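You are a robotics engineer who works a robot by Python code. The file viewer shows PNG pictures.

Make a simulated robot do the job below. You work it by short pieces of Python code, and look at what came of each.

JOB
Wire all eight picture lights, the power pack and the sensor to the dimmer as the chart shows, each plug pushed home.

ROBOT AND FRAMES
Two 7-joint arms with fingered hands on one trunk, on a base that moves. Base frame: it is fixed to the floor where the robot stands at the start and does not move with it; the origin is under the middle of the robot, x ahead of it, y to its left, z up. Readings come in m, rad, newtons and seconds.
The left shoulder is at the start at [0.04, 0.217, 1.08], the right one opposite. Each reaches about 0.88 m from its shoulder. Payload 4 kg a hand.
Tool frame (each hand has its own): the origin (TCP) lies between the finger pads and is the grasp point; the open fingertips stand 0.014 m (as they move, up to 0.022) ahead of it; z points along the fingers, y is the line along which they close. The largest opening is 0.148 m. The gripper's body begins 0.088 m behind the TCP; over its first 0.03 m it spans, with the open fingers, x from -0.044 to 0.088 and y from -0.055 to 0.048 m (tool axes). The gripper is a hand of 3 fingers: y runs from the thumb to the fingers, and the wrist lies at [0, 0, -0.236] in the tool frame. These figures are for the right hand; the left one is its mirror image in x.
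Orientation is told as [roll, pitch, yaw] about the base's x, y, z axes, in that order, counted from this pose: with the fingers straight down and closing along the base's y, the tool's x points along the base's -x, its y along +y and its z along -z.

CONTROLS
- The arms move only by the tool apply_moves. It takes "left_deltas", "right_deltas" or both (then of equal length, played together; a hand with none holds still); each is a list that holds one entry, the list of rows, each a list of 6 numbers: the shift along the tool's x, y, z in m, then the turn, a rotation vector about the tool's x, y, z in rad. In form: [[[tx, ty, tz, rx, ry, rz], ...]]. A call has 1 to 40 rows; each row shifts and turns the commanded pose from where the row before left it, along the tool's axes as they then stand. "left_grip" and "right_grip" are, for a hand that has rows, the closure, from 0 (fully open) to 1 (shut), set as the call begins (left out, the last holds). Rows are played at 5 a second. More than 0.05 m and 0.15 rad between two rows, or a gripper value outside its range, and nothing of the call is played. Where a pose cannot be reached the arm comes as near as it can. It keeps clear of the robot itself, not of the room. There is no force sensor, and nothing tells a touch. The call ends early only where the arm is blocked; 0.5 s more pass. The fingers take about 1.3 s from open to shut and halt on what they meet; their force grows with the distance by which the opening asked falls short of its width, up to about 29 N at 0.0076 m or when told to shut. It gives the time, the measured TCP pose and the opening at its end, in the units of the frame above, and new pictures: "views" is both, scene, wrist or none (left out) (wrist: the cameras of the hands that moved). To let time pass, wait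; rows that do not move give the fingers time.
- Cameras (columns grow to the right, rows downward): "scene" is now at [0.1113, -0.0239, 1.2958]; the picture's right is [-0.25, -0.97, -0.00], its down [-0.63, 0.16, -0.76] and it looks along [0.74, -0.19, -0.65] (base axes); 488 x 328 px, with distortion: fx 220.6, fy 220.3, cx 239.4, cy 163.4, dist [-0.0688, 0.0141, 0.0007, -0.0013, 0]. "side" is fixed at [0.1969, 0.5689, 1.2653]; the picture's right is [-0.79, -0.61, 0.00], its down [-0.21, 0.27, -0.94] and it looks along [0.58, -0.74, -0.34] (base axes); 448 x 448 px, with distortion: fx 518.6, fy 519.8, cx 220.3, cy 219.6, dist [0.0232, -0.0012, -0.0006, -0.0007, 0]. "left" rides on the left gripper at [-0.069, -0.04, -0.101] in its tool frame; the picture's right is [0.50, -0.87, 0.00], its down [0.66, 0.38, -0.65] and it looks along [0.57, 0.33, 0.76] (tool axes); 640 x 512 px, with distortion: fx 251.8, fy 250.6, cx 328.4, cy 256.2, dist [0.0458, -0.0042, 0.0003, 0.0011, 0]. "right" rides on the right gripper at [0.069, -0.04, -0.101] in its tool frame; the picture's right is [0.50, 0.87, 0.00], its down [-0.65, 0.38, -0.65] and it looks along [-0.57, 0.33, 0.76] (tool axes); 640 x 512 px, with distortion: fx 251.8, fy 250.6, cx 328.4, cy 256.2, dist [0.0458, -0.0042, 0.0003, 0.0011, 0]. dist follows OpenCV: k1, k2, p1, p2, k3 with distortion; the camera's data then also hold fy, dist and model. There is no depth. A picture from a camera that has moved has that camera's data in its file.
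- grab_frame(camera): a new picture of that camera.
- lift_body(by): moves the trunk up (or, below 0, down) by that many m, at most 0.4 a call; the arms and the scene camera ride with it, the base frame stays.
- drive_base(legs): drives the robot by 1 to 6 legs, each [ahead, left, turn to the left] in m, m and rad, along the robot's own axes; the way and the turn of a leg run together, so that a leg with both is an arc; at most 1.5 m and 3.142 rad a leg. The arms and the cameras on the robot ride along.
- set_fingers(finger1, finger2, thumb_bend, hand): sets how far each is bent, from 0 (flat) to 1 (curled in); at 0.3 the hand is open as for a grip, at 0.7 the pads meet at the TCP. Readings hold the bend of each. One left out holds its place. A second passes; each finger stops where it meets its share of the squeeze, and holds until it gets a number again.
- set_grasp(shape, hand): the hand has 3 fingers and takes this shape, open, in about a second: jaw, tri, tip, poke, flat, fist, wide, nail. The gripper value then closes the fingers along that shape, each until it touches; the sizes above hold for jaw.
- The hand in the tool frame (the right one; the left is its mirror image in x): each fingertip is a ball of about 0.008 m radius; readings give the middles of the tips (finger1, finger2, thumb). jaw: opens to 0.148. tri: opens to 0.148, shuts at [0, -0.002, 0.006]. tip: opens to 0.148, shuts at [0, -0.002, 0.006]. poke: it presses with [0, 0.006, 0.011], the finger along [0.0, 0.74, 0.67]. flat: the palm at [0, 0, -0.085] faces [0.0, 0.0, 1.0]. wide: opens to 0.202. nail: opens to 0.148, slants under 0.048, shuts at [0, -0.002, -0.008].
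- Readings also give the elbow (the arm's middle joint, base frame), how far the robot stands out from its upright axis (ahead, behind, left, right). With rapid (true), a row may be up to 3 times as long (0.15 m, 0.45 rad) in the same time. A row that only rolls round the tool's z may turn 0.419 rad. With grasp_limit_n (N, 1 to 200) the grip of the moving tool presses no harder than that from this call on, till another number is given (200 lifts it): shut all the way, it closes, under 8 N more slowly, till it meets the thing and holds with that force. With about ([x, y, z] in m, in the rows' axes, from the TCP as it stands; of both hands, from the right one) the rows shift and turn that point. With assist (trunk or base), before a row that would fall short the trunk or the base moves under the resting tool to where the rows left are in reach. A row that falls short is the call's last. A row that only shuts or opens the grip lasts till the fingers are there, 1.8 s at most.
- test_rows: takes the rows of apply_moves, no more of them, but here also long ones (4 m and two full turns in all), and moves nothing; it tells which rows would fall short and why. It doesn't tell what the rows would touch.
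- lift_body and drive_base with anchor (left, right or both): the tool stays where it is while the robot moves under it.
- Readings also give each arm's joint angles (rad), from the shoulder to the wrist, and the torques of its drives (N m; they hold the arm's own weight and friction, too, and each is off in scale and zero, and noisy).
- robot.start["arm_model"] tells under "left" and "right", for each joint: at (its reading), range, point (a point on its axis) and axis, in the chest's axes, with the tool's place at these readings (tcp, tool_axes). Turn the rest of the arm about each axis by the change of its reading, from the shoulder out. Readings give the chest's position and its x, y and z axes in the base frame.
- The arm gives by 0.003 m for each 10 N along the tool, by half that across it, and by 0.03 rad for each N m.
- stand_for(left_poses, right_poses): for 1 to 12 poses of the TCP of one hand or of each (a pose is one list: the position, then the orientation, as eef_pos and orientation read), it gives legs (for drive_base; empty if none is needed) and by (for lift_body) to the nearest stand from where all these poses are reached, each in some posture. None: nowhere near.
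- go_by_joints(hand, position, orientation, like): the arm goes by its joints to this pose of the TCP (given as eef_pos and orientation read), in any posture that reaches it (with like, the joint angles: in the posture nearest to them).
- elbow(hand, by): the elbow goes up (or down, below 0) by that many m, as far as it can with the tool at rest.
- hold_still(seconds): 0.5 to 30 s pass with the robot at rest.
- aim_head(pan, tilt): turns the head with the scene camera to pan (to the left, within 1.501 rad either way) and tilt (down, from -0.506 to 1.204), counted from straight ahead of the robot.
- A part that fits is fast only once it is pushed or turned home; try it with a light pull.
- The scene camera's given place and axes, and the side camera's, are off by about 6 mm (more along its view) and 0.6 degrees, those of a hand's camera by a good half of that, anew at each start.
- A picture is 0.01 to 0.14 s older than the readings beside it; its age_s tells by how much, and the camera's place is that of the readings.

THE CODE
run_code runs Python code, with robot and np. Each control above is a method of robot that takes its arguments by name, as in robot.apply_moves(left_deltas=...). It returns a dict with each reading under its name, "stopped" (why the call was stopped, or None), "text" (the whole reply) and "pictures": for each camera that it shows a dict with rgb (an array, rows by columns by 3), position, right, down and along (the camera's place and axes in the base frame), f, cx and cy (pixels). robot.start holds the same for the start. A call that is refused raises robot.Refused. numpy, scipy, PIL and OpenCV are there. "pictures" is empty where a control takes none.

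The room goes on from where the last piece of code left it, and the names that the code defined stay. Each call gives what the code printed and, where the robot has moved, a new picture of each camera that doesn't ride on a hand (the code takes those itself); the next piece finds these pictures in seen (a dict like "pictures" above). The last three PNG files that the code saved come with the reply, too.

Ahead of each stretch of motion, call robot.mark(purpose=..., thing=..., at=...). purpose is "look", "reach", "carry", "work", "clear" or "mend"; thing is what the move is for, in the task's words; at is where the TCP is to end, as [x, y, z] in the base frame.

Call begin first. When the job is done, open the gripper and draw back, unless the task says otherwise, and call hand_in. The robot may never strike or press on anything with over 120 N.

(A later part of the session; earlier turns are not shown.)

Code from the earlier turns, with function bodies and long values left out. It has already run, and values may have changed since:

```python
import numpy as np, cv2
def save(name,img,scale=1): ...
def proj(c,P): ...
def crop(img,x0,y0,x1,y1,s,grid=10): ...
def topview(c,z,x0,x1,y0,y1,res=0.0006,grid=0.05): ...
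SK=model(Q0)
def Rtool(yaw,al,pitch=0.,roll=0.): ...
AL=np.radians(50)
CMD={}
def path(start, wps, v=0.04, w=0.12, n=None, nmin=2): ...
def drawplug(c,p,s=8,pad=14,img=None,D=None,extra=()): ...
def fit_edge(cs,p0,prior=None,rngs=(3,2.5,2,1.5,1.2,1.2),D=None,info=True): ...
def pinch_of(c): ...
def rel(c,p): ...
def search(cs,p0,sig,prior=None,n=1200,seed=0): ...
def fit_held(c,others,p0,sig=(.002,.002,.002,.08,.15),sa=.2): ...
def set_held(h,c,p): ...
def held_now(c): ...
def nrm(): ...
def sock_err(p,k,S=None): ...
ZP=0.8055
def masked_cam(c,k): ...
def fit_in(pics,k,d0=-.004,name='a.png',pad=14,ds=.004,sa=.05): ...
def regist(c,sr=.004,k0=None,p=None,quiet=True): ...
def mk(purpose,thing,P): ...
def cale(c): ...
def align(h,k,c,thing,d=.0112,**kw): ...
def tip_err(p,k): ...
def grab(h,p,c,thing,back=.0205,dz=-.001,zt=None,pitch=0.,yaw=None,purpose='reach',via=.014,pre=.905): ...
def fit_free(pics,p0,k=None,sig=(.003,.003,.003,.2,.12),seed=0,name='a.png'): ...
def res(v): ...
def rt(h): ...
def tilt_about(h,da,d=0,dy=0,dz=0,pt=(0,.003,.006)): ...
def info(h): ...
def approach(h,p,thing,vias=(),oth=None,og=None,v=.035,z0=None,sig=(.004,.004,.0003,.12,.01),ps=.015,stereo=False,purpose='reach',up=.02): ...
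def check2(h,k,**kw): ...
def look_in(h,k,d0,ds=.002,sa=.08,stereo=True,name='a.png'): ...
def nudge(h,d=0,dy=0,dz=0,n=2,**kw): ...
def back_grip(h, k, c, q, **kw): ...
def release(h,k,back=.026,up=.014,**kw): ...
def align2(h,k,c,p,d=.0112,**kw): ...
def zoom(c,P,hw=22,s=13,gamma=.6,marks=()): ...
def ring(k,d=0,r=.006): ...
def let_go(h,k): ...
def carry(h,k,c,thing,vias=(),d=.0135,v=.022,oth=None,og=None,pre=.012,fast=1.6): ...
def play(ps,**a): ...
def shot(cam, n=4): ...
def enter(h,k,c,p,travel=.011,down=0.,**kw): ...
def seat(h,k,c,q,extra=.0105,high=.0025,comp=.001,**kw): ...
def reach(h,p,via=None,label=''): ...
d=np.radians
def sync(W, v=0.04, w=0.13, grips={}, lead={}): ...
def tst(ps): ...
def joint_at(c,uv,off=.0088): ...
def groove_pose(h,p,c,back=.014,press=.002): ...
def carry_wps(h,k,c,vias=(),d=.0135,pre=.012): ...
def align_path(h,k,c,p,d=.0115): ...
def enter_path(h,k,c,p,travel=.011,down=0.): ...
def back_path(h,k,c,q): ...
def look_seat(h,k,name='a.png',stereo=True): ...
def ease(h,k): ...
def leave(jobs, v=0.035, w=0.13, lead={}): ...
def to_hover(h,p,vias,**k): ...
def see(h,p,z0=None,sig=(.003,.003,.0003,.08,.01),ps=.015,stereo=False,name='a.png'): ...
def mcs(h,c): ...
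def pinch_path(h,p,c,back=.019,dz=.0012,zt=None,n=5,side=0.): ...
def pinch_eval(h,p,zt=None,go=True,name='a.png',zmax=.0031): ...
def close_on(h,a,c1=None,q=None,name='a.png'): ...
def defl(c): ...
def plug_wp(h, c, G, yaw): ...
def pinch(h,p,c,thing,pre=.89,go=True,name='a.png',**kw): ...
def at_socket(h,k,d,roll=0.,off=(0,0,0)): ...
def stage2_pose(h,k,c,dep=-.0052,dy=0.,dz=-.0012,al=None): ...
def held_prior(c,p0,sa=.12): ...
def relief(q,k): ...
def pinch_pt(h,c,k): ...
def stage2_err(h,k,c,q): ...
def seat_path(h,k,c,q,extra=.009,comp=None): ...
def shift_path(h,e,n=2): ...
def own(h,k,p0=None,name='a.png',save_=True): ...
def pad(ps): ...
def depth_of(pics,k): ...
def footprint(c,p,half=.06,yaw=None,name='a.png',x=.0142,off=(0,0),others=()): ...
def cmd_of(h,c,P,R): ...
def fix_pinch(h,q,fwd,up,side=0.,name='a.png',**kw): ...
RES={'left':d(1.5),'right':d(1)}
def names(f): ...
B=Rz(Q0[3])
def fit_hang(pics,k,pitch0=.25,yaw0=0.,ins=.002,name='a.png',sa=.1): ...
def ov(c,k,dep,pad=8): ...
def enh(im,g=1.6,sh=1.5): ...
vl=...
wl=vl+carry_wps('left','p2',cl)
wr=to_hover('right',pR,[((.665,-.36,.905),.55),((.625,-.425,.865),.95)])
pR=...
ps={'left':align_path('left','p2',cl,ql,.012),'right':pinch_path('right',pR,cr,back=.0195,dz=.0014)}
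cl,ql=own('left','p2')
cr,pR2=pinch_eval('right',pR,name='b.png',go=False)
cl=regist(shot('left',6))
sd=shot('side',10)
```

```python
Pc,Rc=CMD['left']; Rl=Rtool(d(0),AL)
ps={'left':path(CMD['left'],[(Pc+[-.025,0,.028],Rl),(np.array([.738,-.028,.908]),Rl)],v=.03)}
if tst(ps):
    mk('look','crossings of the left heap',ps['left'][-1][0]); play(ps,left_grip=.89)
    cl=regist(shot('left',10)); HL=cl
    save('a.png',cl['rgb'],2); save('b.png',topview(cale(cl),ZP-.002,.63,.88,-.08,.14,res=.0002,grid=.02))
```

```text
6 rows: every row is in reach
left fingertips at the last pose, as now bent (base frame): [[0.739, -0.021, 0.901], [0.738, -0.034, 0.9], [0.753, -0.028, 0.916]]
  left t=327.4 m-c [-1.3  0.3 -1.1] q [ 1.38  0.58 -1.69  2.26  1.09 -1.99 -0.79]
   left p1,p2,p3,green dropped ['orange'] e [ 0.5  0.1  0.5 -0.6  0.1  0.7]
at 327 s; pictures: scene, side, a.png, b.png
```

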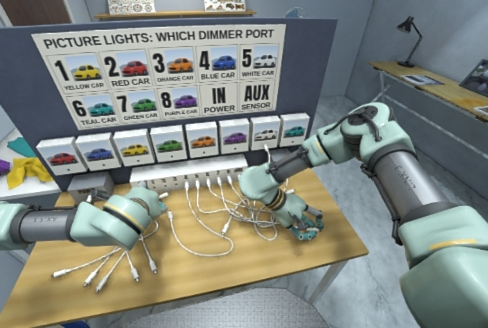

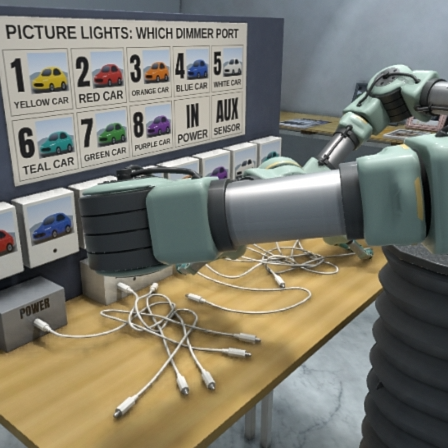

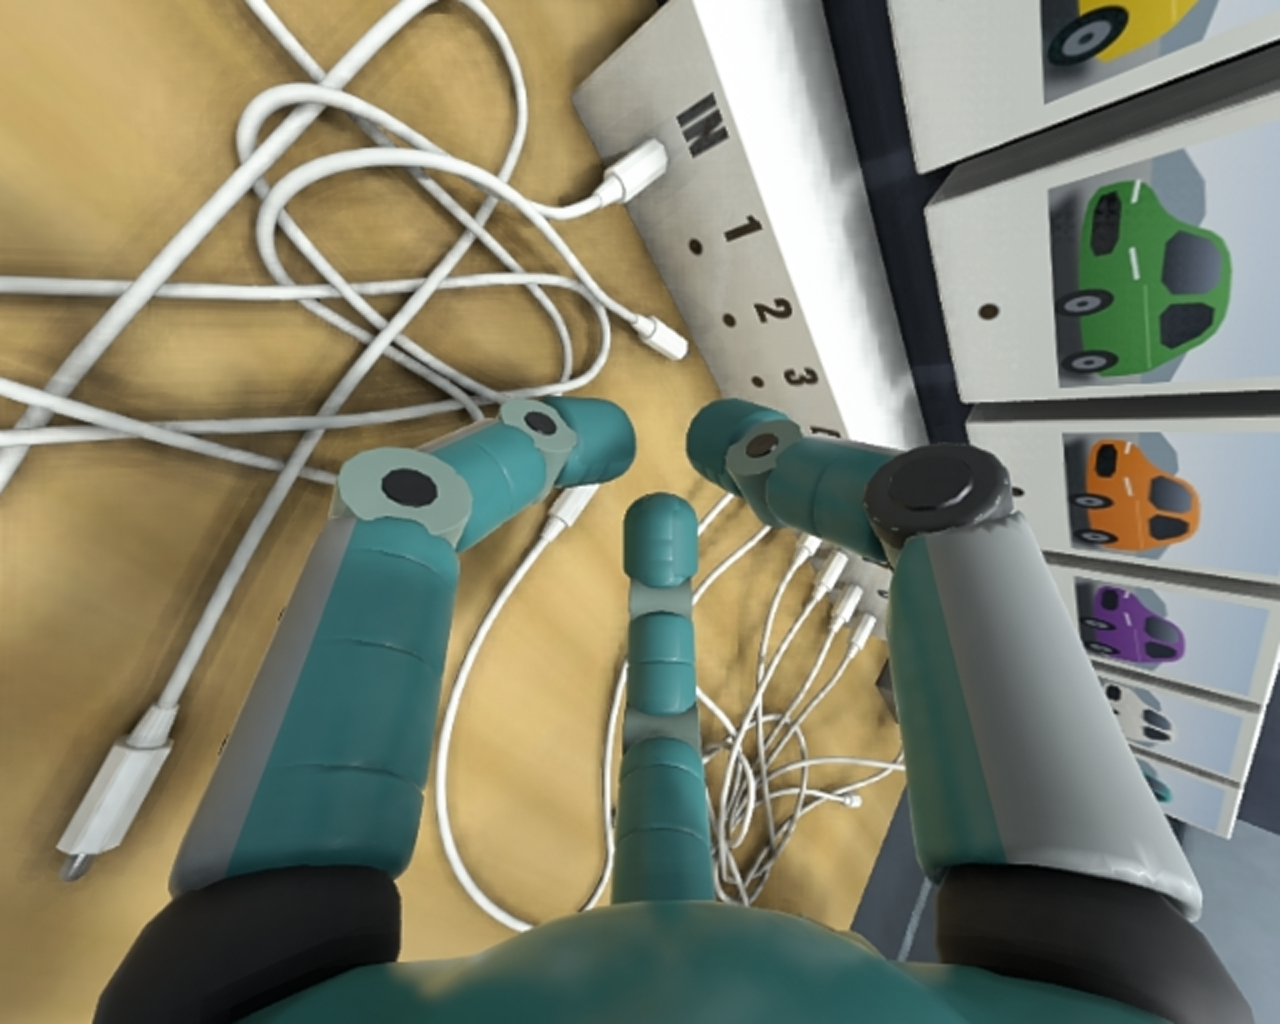

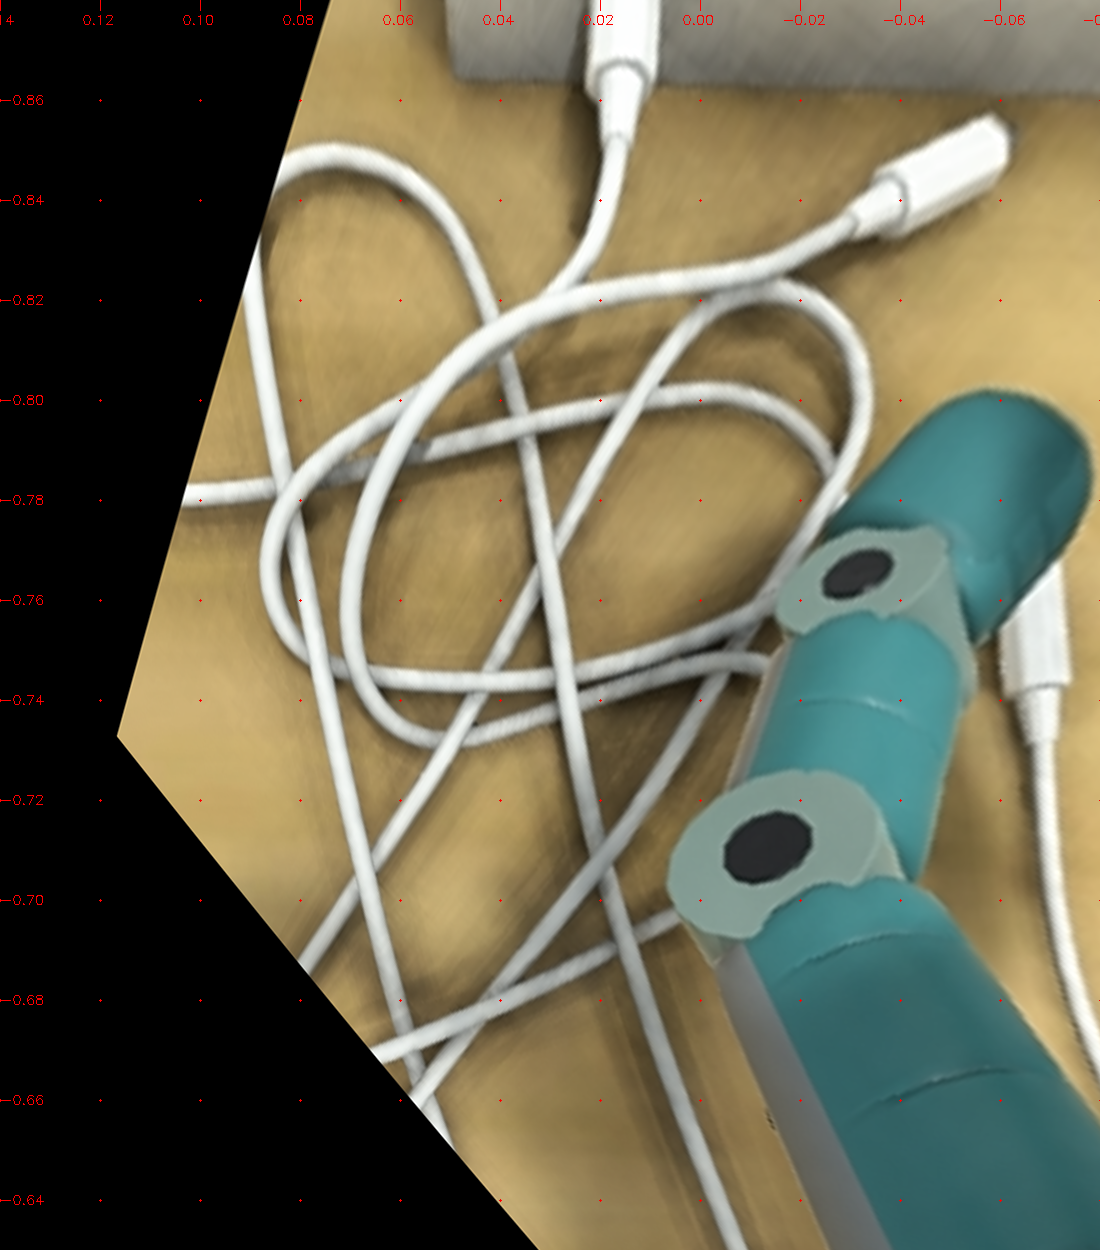

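```python
save('a.png',crop(HL['rgb'],0,0,330,260,5,grid=1000))
cR=regist(shot('right',8)); save('b.png',cR['rgb'],1.6)
```

```text
right  dropped [] e [0. 0. 0. 0. 0. 0.]
at 327 s; pictures: a.png, b.png
```

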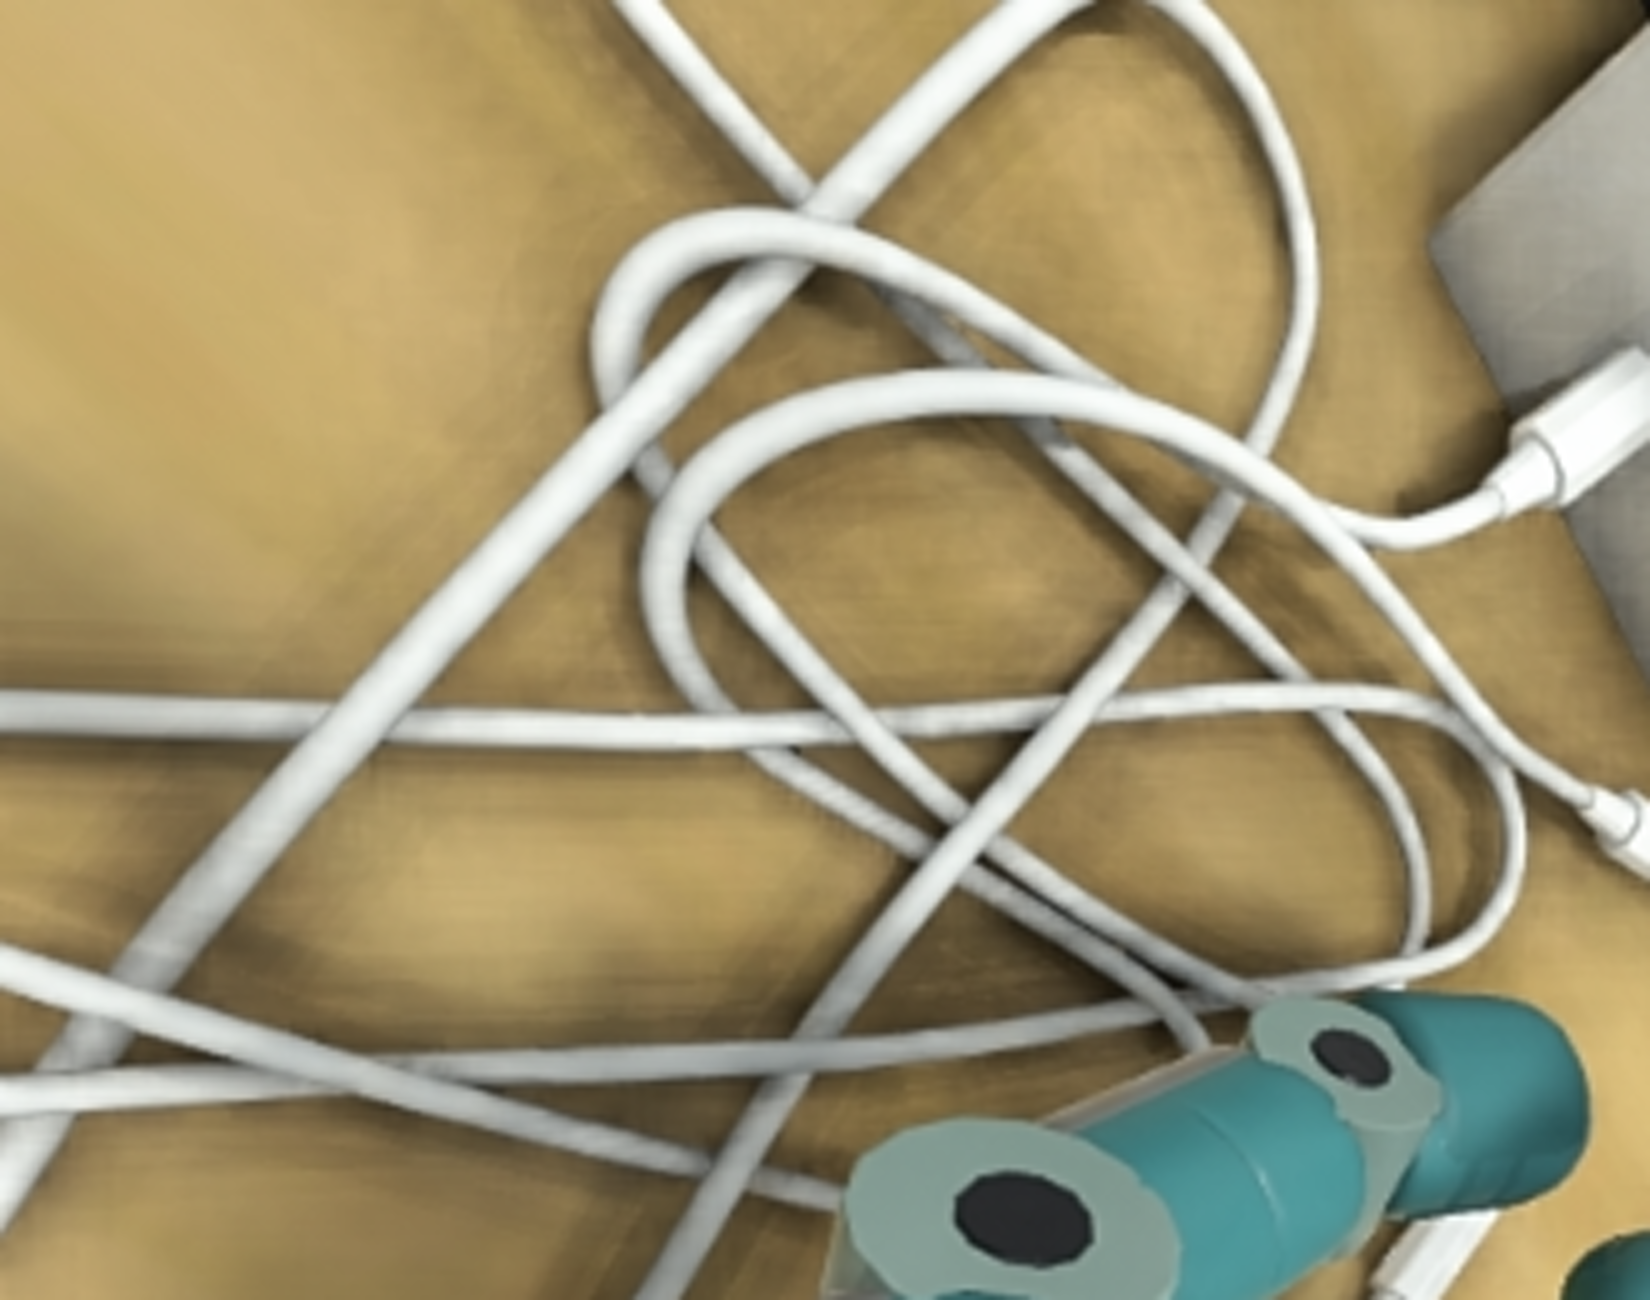

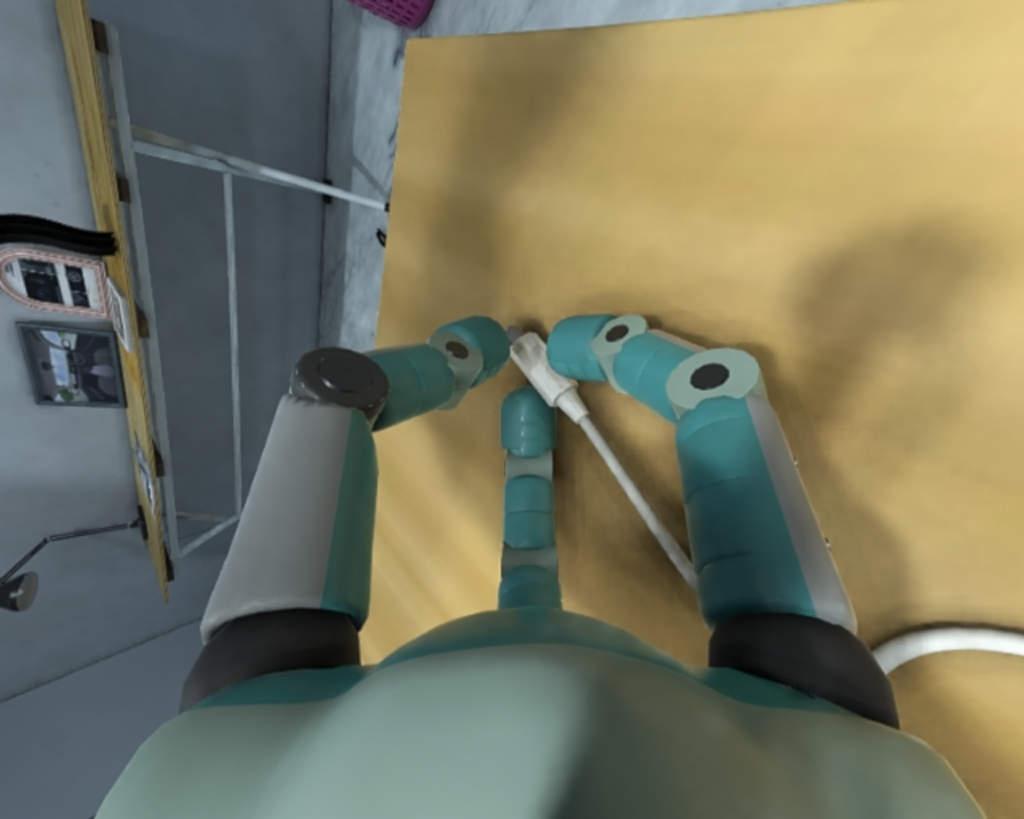

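```python
mk('reach','cable plug for the purple light',CMD['right'][0])
cr,qr=close_on('right',.0184,name='b.png')
print(rt('right'))
RES['right']=0.
G0=pinch_of(cr); print(G0)
vr=[plug_wp('right',cr,G,d(y)) for G,y in(((.592,-.497,G0[2]+.0005),-111),((.598,-.527,G0[2]+.003),-101),((.665,-.52,.862),-80),((.74,-.46,.92),-55),((.79,-.385,.948),-28),((.822,-.325,.942),-8))]
wr=vr+carry_wps('right','purple',cr)
ps={'right':path(CMD['right'],wr,v=.028,w=.11)}
tst(ps)
```

```text
tips [[11.1, 2.9, 6.1], [-12.0, 3.4, 7.7], [0.5, -16.2, 6.3]]
   right  dropped [] e [0. 0. 0. 0. 0. 0.]
   edges [82] sd mm [0.16 0.42 0.48] deg [0.6 1. ]
front [ 0.596  -0.488   0.8058] yaw -112.8 pitch 0.6 | ahead 18.4 side 0.5 up -2.2 | alpha 49.1 yaw-in-hand -0.0
  after squeeze: defl 4.5
r [11.1 12.1] t [3.  3.1] z [6.1 7.7]
(array([ 0.6037, -0.4712,  0.8078]), array([[-0.9216,  0.2517, -0.2953],
       [ 0.388 ,  0.5951, -0.7038],
       [-0.0014, -0.7632, -0.6461]]))
Traceback (most recent call last):
  File "code210", line 7, in <module>
    vr=[plug_wp('right',cr,G,d(y)) for G,y in(((.592,-.497,G0[2]+.0005),-111),((.598,-.527,G0[2]+.003),-101),((.665,-.52,.862),-80),((.74,-.46,.92),-55),((.79,-.385,.948),-28),((.822,-.325,.942),-8))]
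                                                           ~~^^^
IndexError: tuple index out of range
at 328 s; pictures: scene, side, b.png
```

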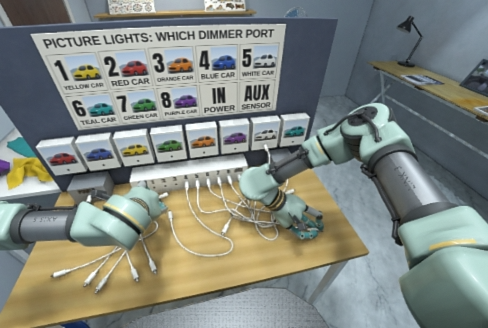

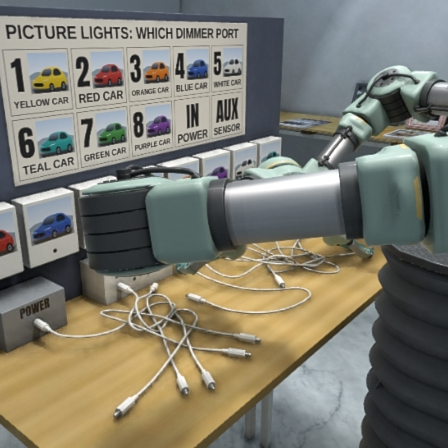

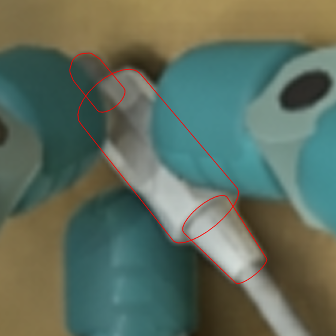

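```python
vr=[plug_wp('right',cr,G,d(y)) for G,y in(((.592,-.497,.806),-111),((.596,-.523,.8075),-103),((.604,-.529,.816),-100))]
ps={'right':path(CMD['right'],vr,v=.018,w=.1)}
if tst(ps):
    mk('carry','cable plug to the purple light',SK['purple']); play(ps)
    cr=regist(shot('right',3)); qr,cs_=fit_held(cr,[],held_now(cr),sig=(.002,.002,.002,.05,.05),sa=.06); print(defl(cr),rt('right')); save('b.png',drawplug(cs_[0],qr,pad=14))
    sc=shot('scene',8); save('a.png',topview(cale(sc),ZP,.5,.93,-.62,-.05,res=.0006))
```

```text
6 rows: every row is in reach
right fingertips at the last pose, as now bent (base frame): [[0.593, -0.529, 0.82], [0.616, -0.533, 0.819], [0.602, -0.542, 0.834]]
  right t=330.1 m-c [ 0.5 -3.8 -0.5] q [ 1.65  0.63 -2.28  1.92  2.13 -2.23  0.74]
   right  dropped [] e [0. 0. 0. 0. 0. 0.]
   edges [87] sd mm [0.22 0.35 0.46] deg [0.6 1.1]
front [ 0.6004 -0.5492  0.8167] yaw -100.7 pitch 0.4 | ahead 18.1 side 0.6 up -2.3 | alpha 48.6 yaw-in-hand 0.5
4.3 r [11.1 12.1] t [3.  3.1] z [6.1 7.7]
at 330 s; pictures: scene, side, b.png, a.png
```

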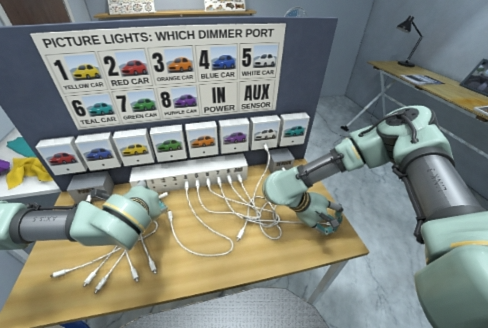

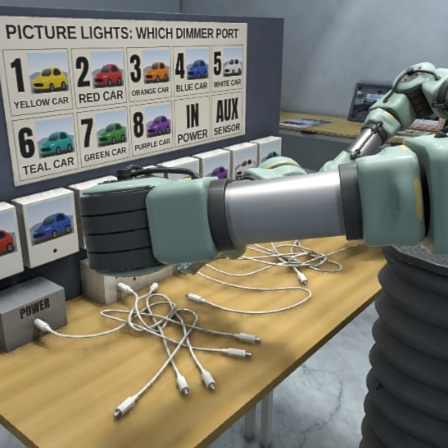

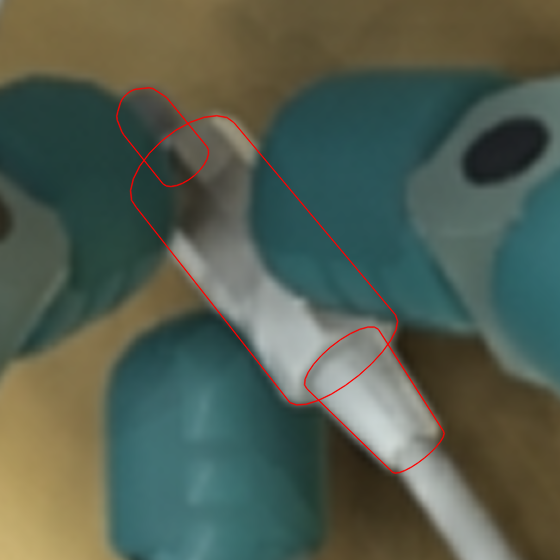

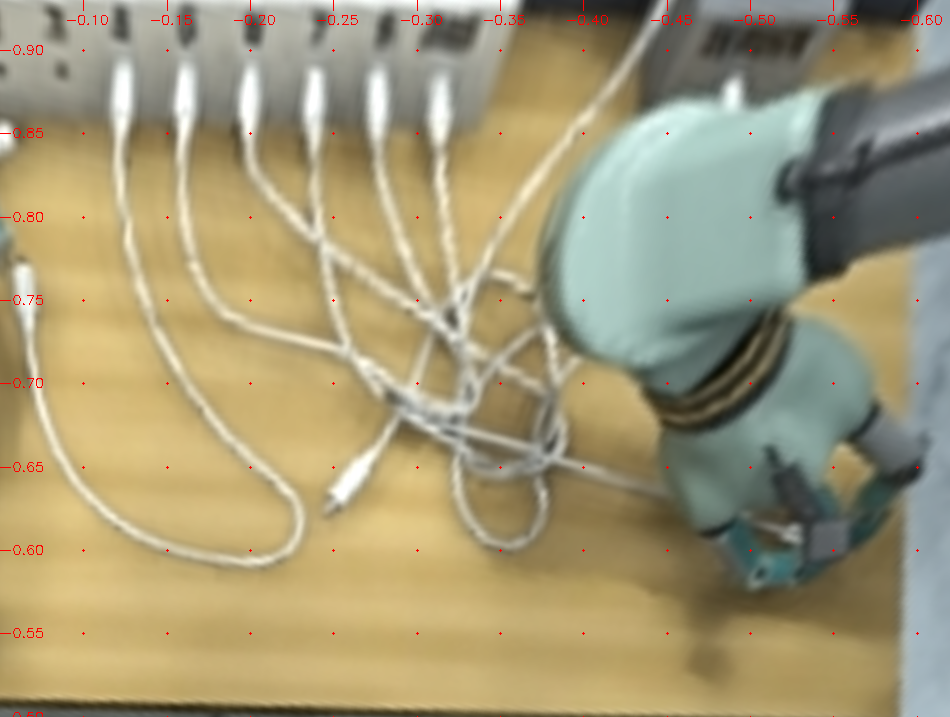

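```python
set_held('right',cr,qr)
vr=[plug_wp('right',cr,G,d(y)) for G,y in(((.668,-.528,.865),-80),((.745,-.468,.922),-55),((.793,-.39,.948),-28),((.823,-.327,.942),-8))]
wr=vr+carry_wps('right','purple',cr)
ps={'right':path(CMD['right'],wr,v=.026,w=.11)}
if tst(ps):
    mk('carry','cable plug to the purple light',wr[-1][0]); play(ps)
    cr,qr=own('right','purple'); print(rt('right'))
    save('b.png',cr['rgb'],1.6)
```

```text
19 rows: every row is in reach
right fingertips at the last pose, as now bent (base frame): [[0.861, -0.313, 0.926], [0.861, -0.29, 0.924], [0.873, -0.303, 0.939]]
  right t=334.7 m-c [-1.2  0.2  1.4] q [ 1.49  0.62 -1.66  1.84  1.04 -1.49 -1.27]
   right orange,purple dropped [] e [ 0.6  0.4 -0.3 -0.8  0.9 -0.8]
   edges [71] sd mm [0.39 0.47 0.67] deg [1.2 1.7]
   ahead 19.1 side 0.2 up -4.6 | alpha 51.6 yaw-in-hand 0.7 defl 4.2
   front vs purple: depth -13.0 side 1.4 up -3.0 | tip side 1.4 up -3.4 | yaw -0.0 pitch -2.5
r [11.1 11.6] t [3.  2.3] z [6.1 6.8]
at 335 s; pictures: scene, side, a.png, b.png
```

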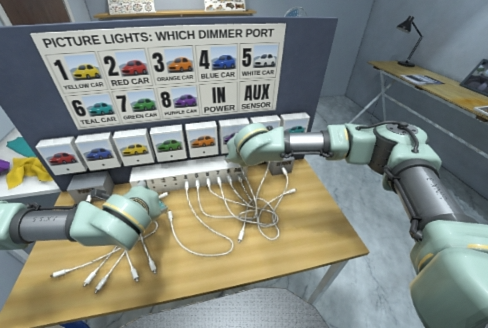

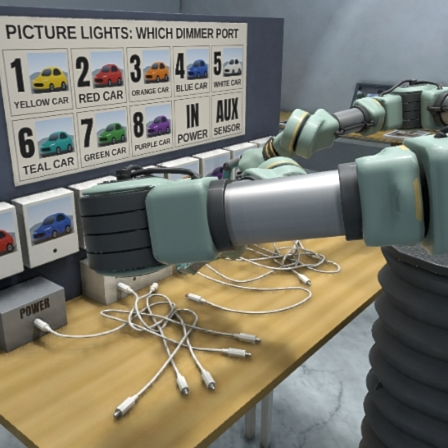

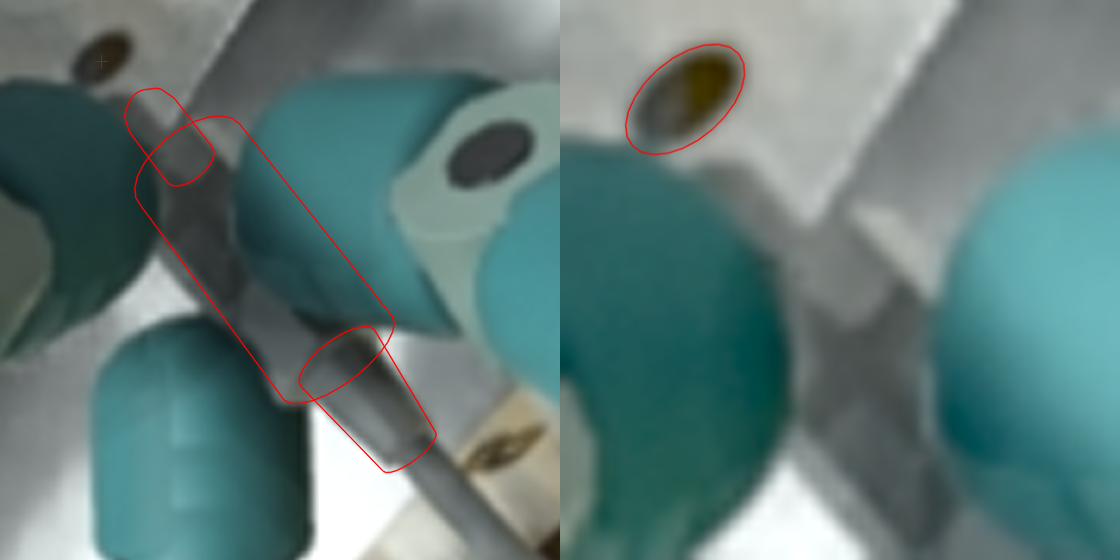

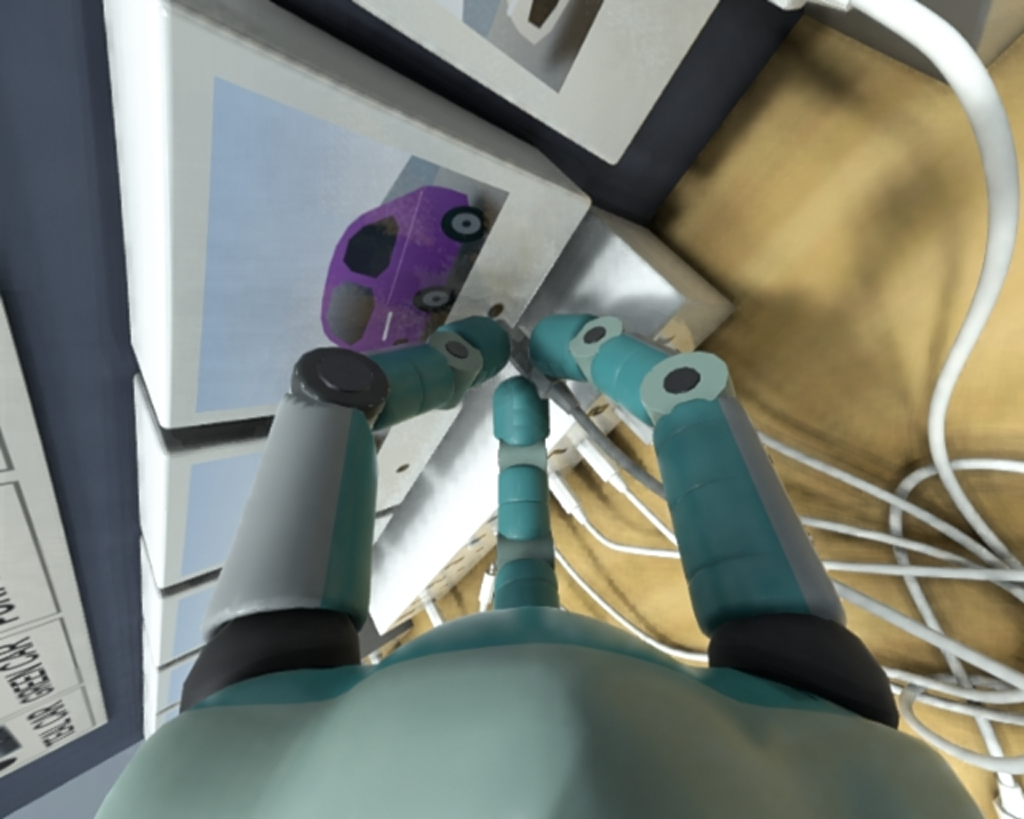

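```python
def stretch(c,P,hw=30,lo=1,hi=80):
    c2=dict(c); u,v=[int(x) for x in proj(cale(c),P)[0][:2]] if np.ndim(proj(cale(c),P))>1 else [int(x) for x in proj(cale(c),P)[:2]]
    f=c['rgb'].astype(np.float32); a,b=np.percentile(f[v-hw:v+hw,u-hw:u+hw].mean(2),[lo,hi]); c2['rgb']=(np.clip((f-a*.6)/(b-a*.6),0,1)**.75*255).astype(np.uint8); return c2
print(np.shape(proj(cale(cr),qr[:3])))
cs_=stretch(cr,qr[:3]-.012*nrm()); m=masked_cam(cs_,'purple')
outs=[]
for du in(0,.0012,.0024):
    p0=qr.copy(); p0[2]+=du
    pr=lambda v,p0=p0:np.r_[(v[:3]-p0[:3])/[.002,.001,.0008],(v[3:]-p0[3:])/.08]
    q=search([m],p0,(.001,.001,.0006,.05,.05),pr,n=900); q=fit_edge([m],q,pr,rngs=(1.5,1.2,1.2)); print(rel(cr,q)); sock_err(q,'purple'); outs.append(q)
save('a.png',np.hstack([drawplug(m,q,pad=6,extra=[SK['purple']]) for q in outs]))
save('b.png',zoom(cs_,qr[:3]-.012*nrm(),36,14,gamma=1))
```

```text
(2,)
   edges [54] sd mm [0.58 0.39 0.62] deg [2.4 3.4]
ahead 14.7 side -0.6 up -5.1 | alpha 52.8 yaw-in-hand 1.5
   front vs purple: depth -17.5 side 2.0 up -3.5 | tip side 1.8 up -4.1 | yaw -0.9 pitch -3.7
   edges [52] sd mm [0.47 0.43 0.58] deg [1.1 1.8]
ahead 19.1 side -0.1 up -3.7 | alpha 50.2 yaw-in-hand -0.6
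   front vs purple: depth -12.8 side 2.1 up -1.6 | tip side 2.4 up -1.8 | yaw 1.2 pitch -1.1
   edges [54] sd mm [0.48 0.42 0.59] deg [1.  1.7]
ahead 18.7 side 0.6 up -2.5 | alpha 51.3 yaw-in-hand -1.3
   front vs purple: depth -13.2 side 1.7 up -0.8 | tip side 2.0 up -1.2 | yaw 2.0 pitch -2.2
at 335 s; pictures: a.png, b.png
```

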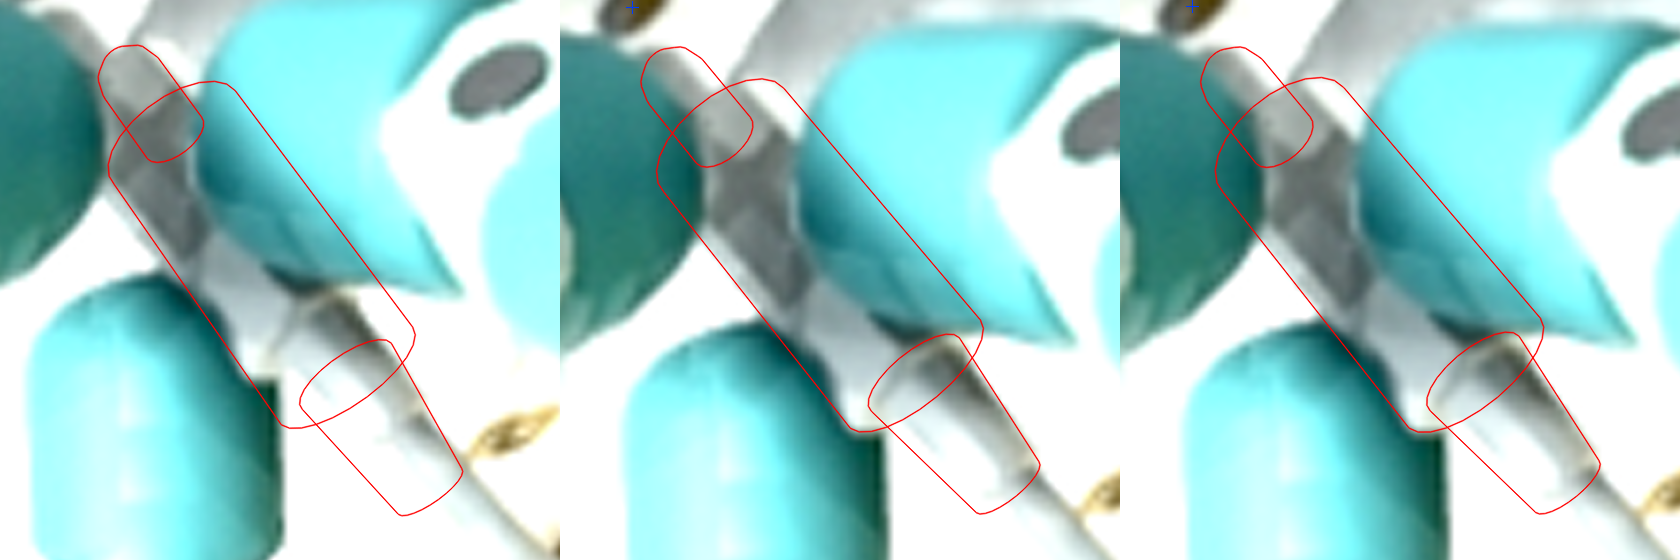

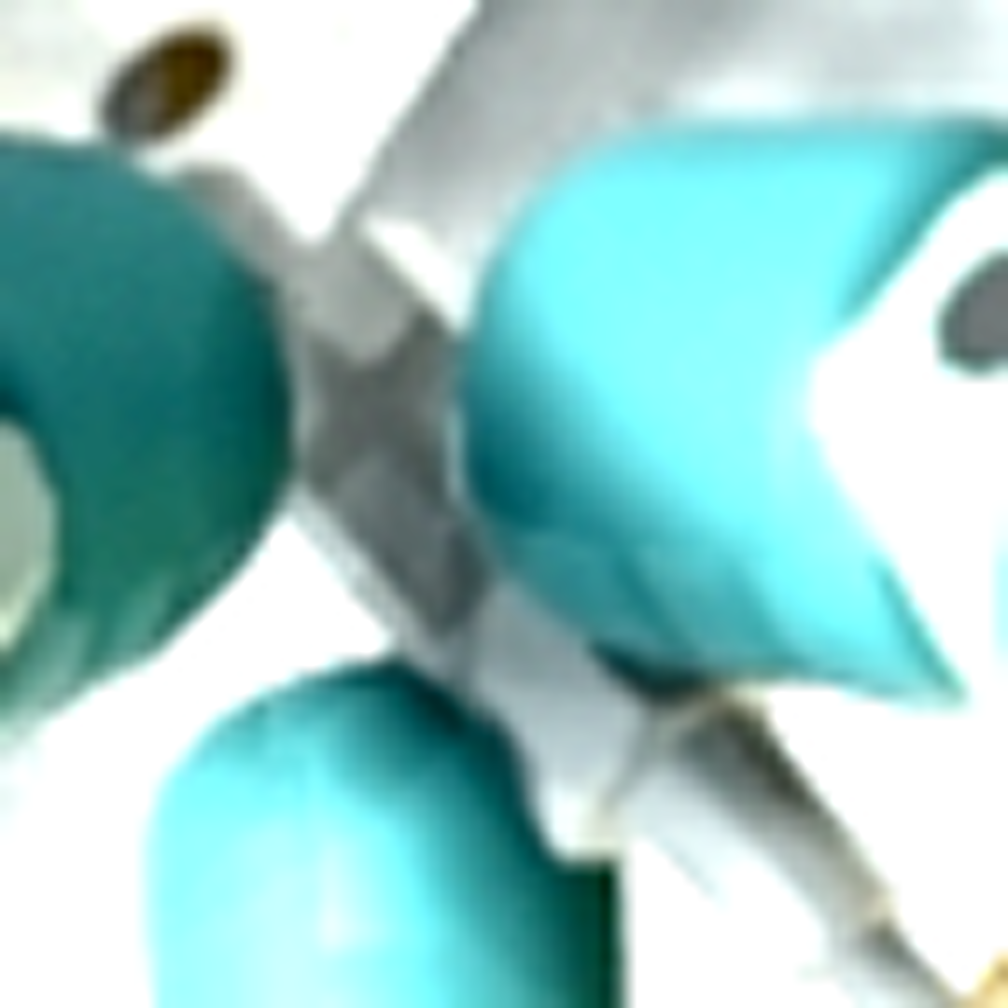

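```python
qr=outs[2]; RES['right']=d(1)
pe=enter_path('right','purple',cr,qr,travel=.0105,down=0.); print([np.round((p[0]-CMD['right'][0])@B*1e3,1) for p in pe])
mk('work','cable plug into the purple light',pe[-1][0]); play({'right':pe})
cr,qr,osr=look_in('right','purple',-.0055,stereo=False); print(rt('right'))
save('b.png',zoom(cr,qr[:3],26,13,marks=[ring('purple',0,.0036)]))
```

```text
[array([ 0.2, -1.5, -0. ]), array([ 1. , -1.5, -0. ]), array([ 2.7, -1.5, -0. ]), array([ 5.1, -1.5, -0. ]), array([ 8.1, -1.5, -0. ]), array([11.1, -1.5, -0. ]), array([13.2, -1.5, -0. ]), array([13.9, -1.5, -0. ])]
  right t=336.5 m-c [-5.1 -1.5 -0.5] q [ 1.47  0.61 -1.65  1.81  1.   -1.48 -1.26]
   right orange dropped [] e [-0.6 -0.  -0.2 -0.  -0.8  0.1]
   edges [70] sd mm [0.56 0.34 0.45] deg [1.8 3.3]
   front vs purple: depth -5.4 side -0.3 up -0.8 | tip side 0.2 up 0.1 | yaw 2.9 pitch 5.6
  defl 1.2 ahead 17.4 side 0.5 up -3.4 | alpha 45.3 yaw-in-hand -3.2 F 6.4 thumb gap 2.6
r [11.2 11.2] t [2.4 0.7] z [6.9 6.7]
at 337 s; pictures: scene, side, a.png, b.png
```

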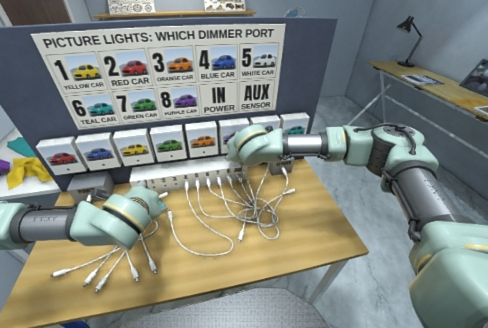

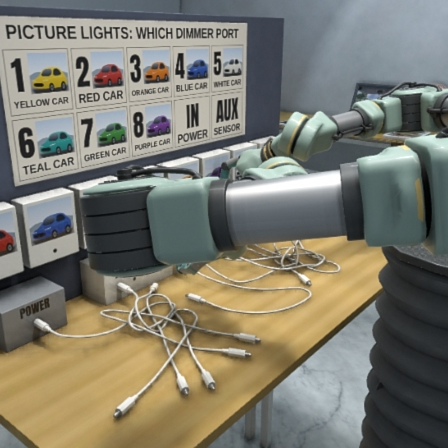

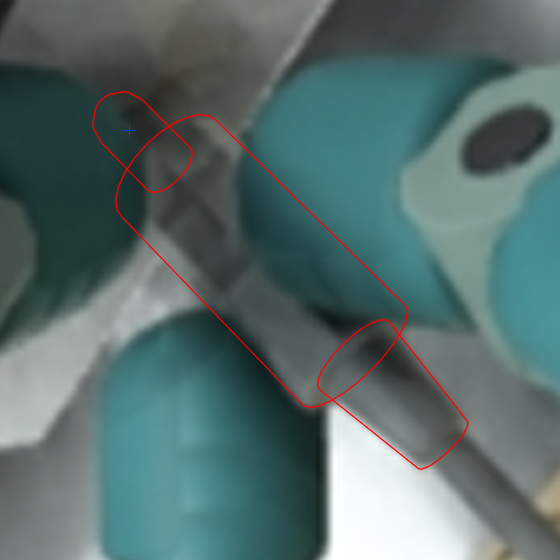

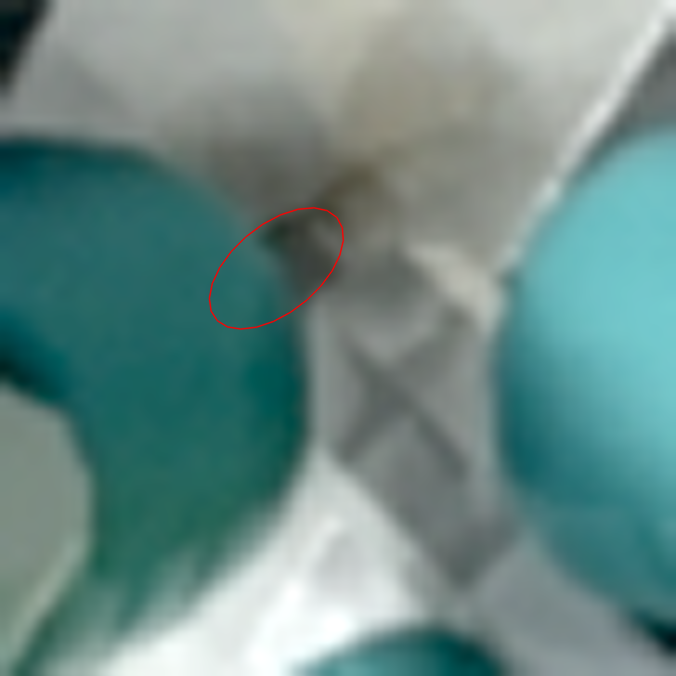

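```python
cL=regist(shot('left',10)); cr=regist(shot('right',8),k0='purple',p=qr)
cs_=stretch(cr,qr[:3]-.008*nrm(),hw=18,hi=97); m=masked_cam(cs_,'purple')
outs=[]
for dep in(-.0055,-.008):
    q=fit_in([cs_],'purple',d0=dep,ds=.001,sa=.1,name='c.png'); outs.append(q); print(rel(cr,q))
save('a.png',np.hstack([drawplug(m,q,pad=6,extra=[SK['purple']]) for q in outs]+[cv2.resize(zoom(cs_,qr[:3]-.012*nrm(),34,14,gamma=1),(560,560))]))
save('b.png',np.hstack([zoom(cL,SK['purple']-.015*nrm(),20,14,marks=[ring('purple',0,.0036)])]+[drawplug(cale(cL),q,pad=6) for q in outs]))
```

```text
left p1,p2,p3,green dropped [] e [ 0.5  0.1  0.4 -0.6  0.1  0.7]
   right orange dropped [] e [-0.6 -0.  -0.2 -0.  -0.8  0.1]
   edges [51] sd mm [0.7  0.32 0.49] deg [2.  2.9]
   front vs purple: depth -5.1 side 0.3 up 1.0 | tip side 1.2 up 0.1 | yaw 5.0 pitch -5.1
ahead 18.0 side 0.5 up 1.7 | alpha 56.0 yaw-in-hand -5.3
   edges [54] sd mm [0.69 0.38 0.54] deg [2. 3.]
   front vs purple: depth -6.9 side -0.1 up 1.2 | tip side 0.7 up 0.3 | yaw 4.8 pitch -5.7
ahead 16.1 side 0.7 up 1.9 | alpha 56.6 yaw-in-hand -5.1
at 337 s; pictures: c.png, a.png, b.png
```

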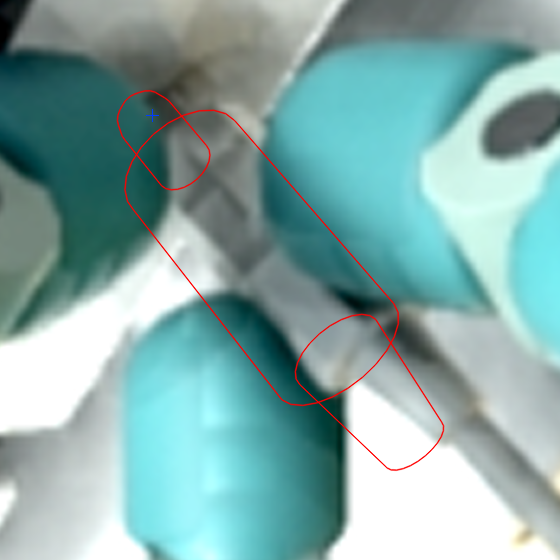

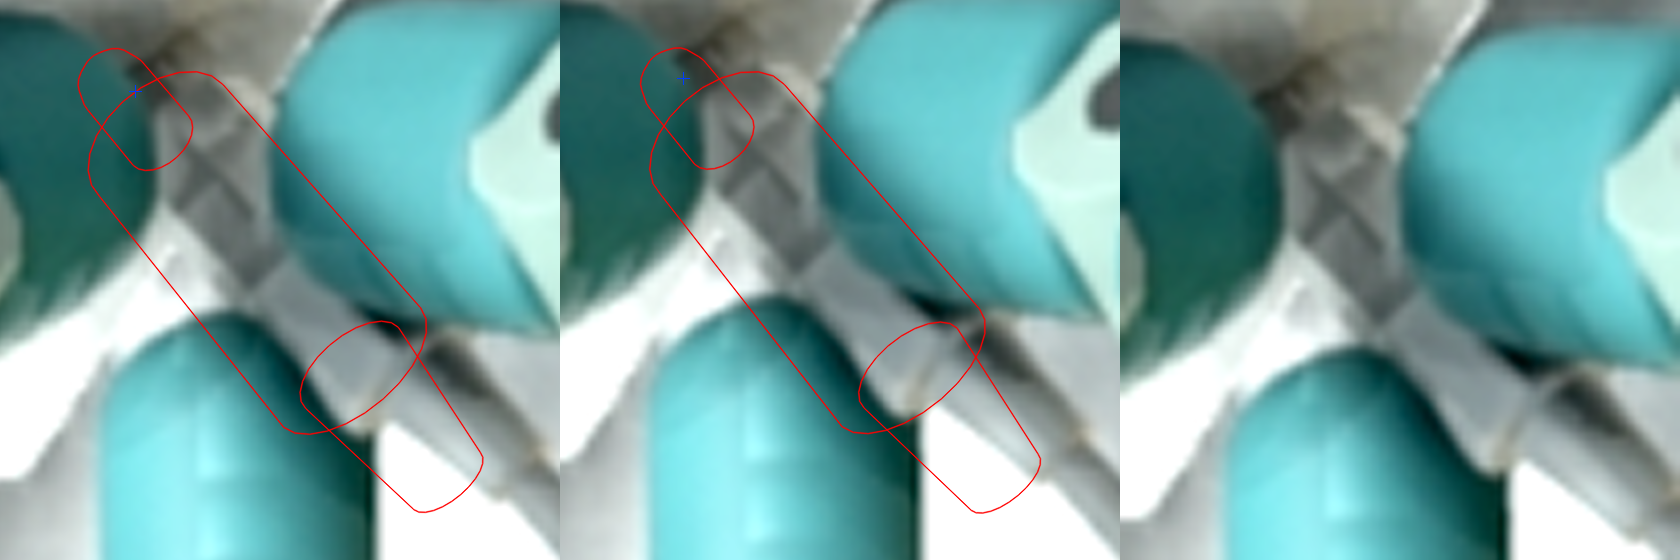

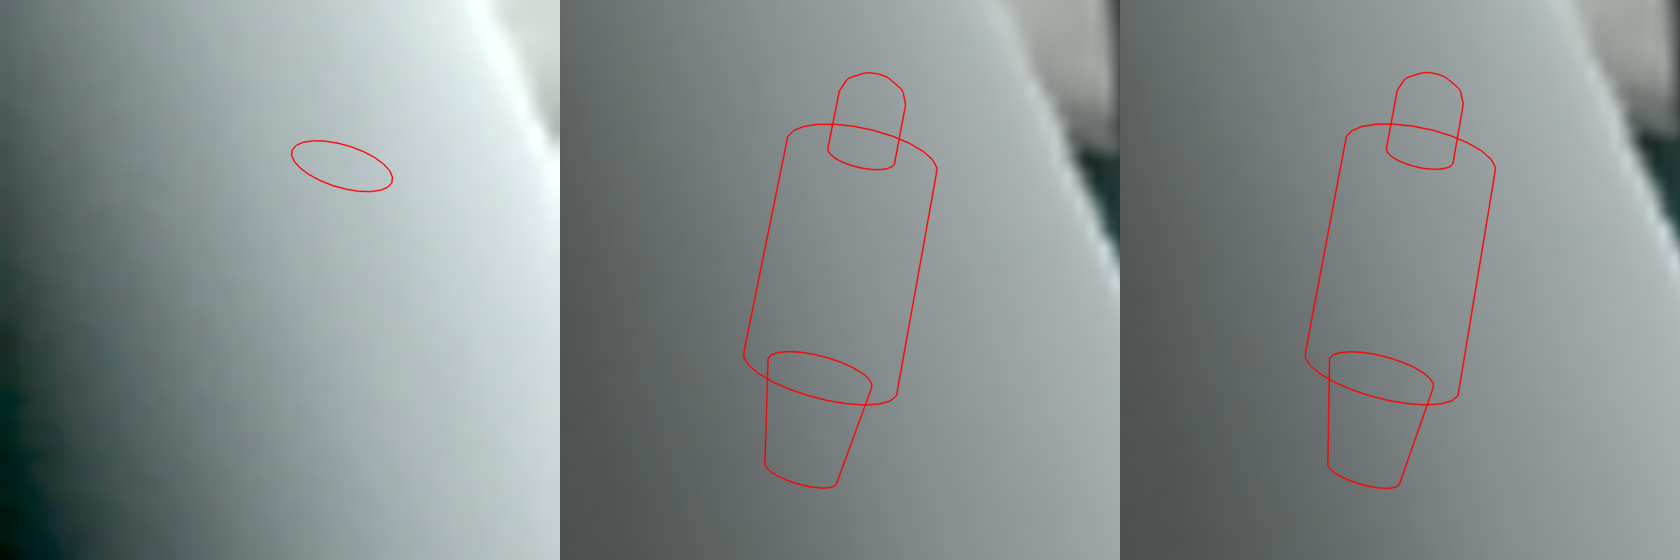

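```python
bp=back_path('right','purple',cr,qr); print([np.round((p[0]-CMD['right'][0])@B*1e3,1) for p in bp])
mk('work','cable plug in the purple light',bp[-1][0]); play({'right':bp},right_grip=.85)
cr,qr,osr=look_in('right','purple',-.0055,sa=.12,stereo=False); e2=stage2_err('right','purple',cr,qr)
save('b.png',zoom(cr,qr[:3]-.012*nrm(),34,10,marks=[ring('purple',0,.0036)]))
```

```text
[array([-7.2, -0. ,  0. ]), array([-7.2, -0. ,  0. ]), array([-10.5,   0.2,  -1.1]), array([-15. ,   0.4,  -2.7]), array([-18.7,   0.6,  -3.9]), array([-20.2,   0.7,  -4.4])]
  right t=338.2 m-c [-1.2 -1.2  0.7] q [ 1.46  0.63 -1.66  1.88  0.98 -1.53 -1.2 ]
   right orange dropped [] e [-0.5  0.1 -0.2 -0.2 -0.8  0. ]
   edges [87] sd mm [0.65 0.29 0.45] deg [1.5 2.5]
   front vs purple: depth -6.5 side -1.5 up -0.8 | tip side -0.7 up -0.3 | yaw 4.8 pitch 2.9
  defl 0.6 ahead 36.9 side 2.9 up 4.0 | alpha 48.3 yaw-in-hand -5.2 F -0.9 thumb gap 17.7
  relief [-39.3  -4.2  -2.5] hand should move [-0.1 -2.3  1.2]
at 338 s; pictures: scene, side, a.png, b.png
```

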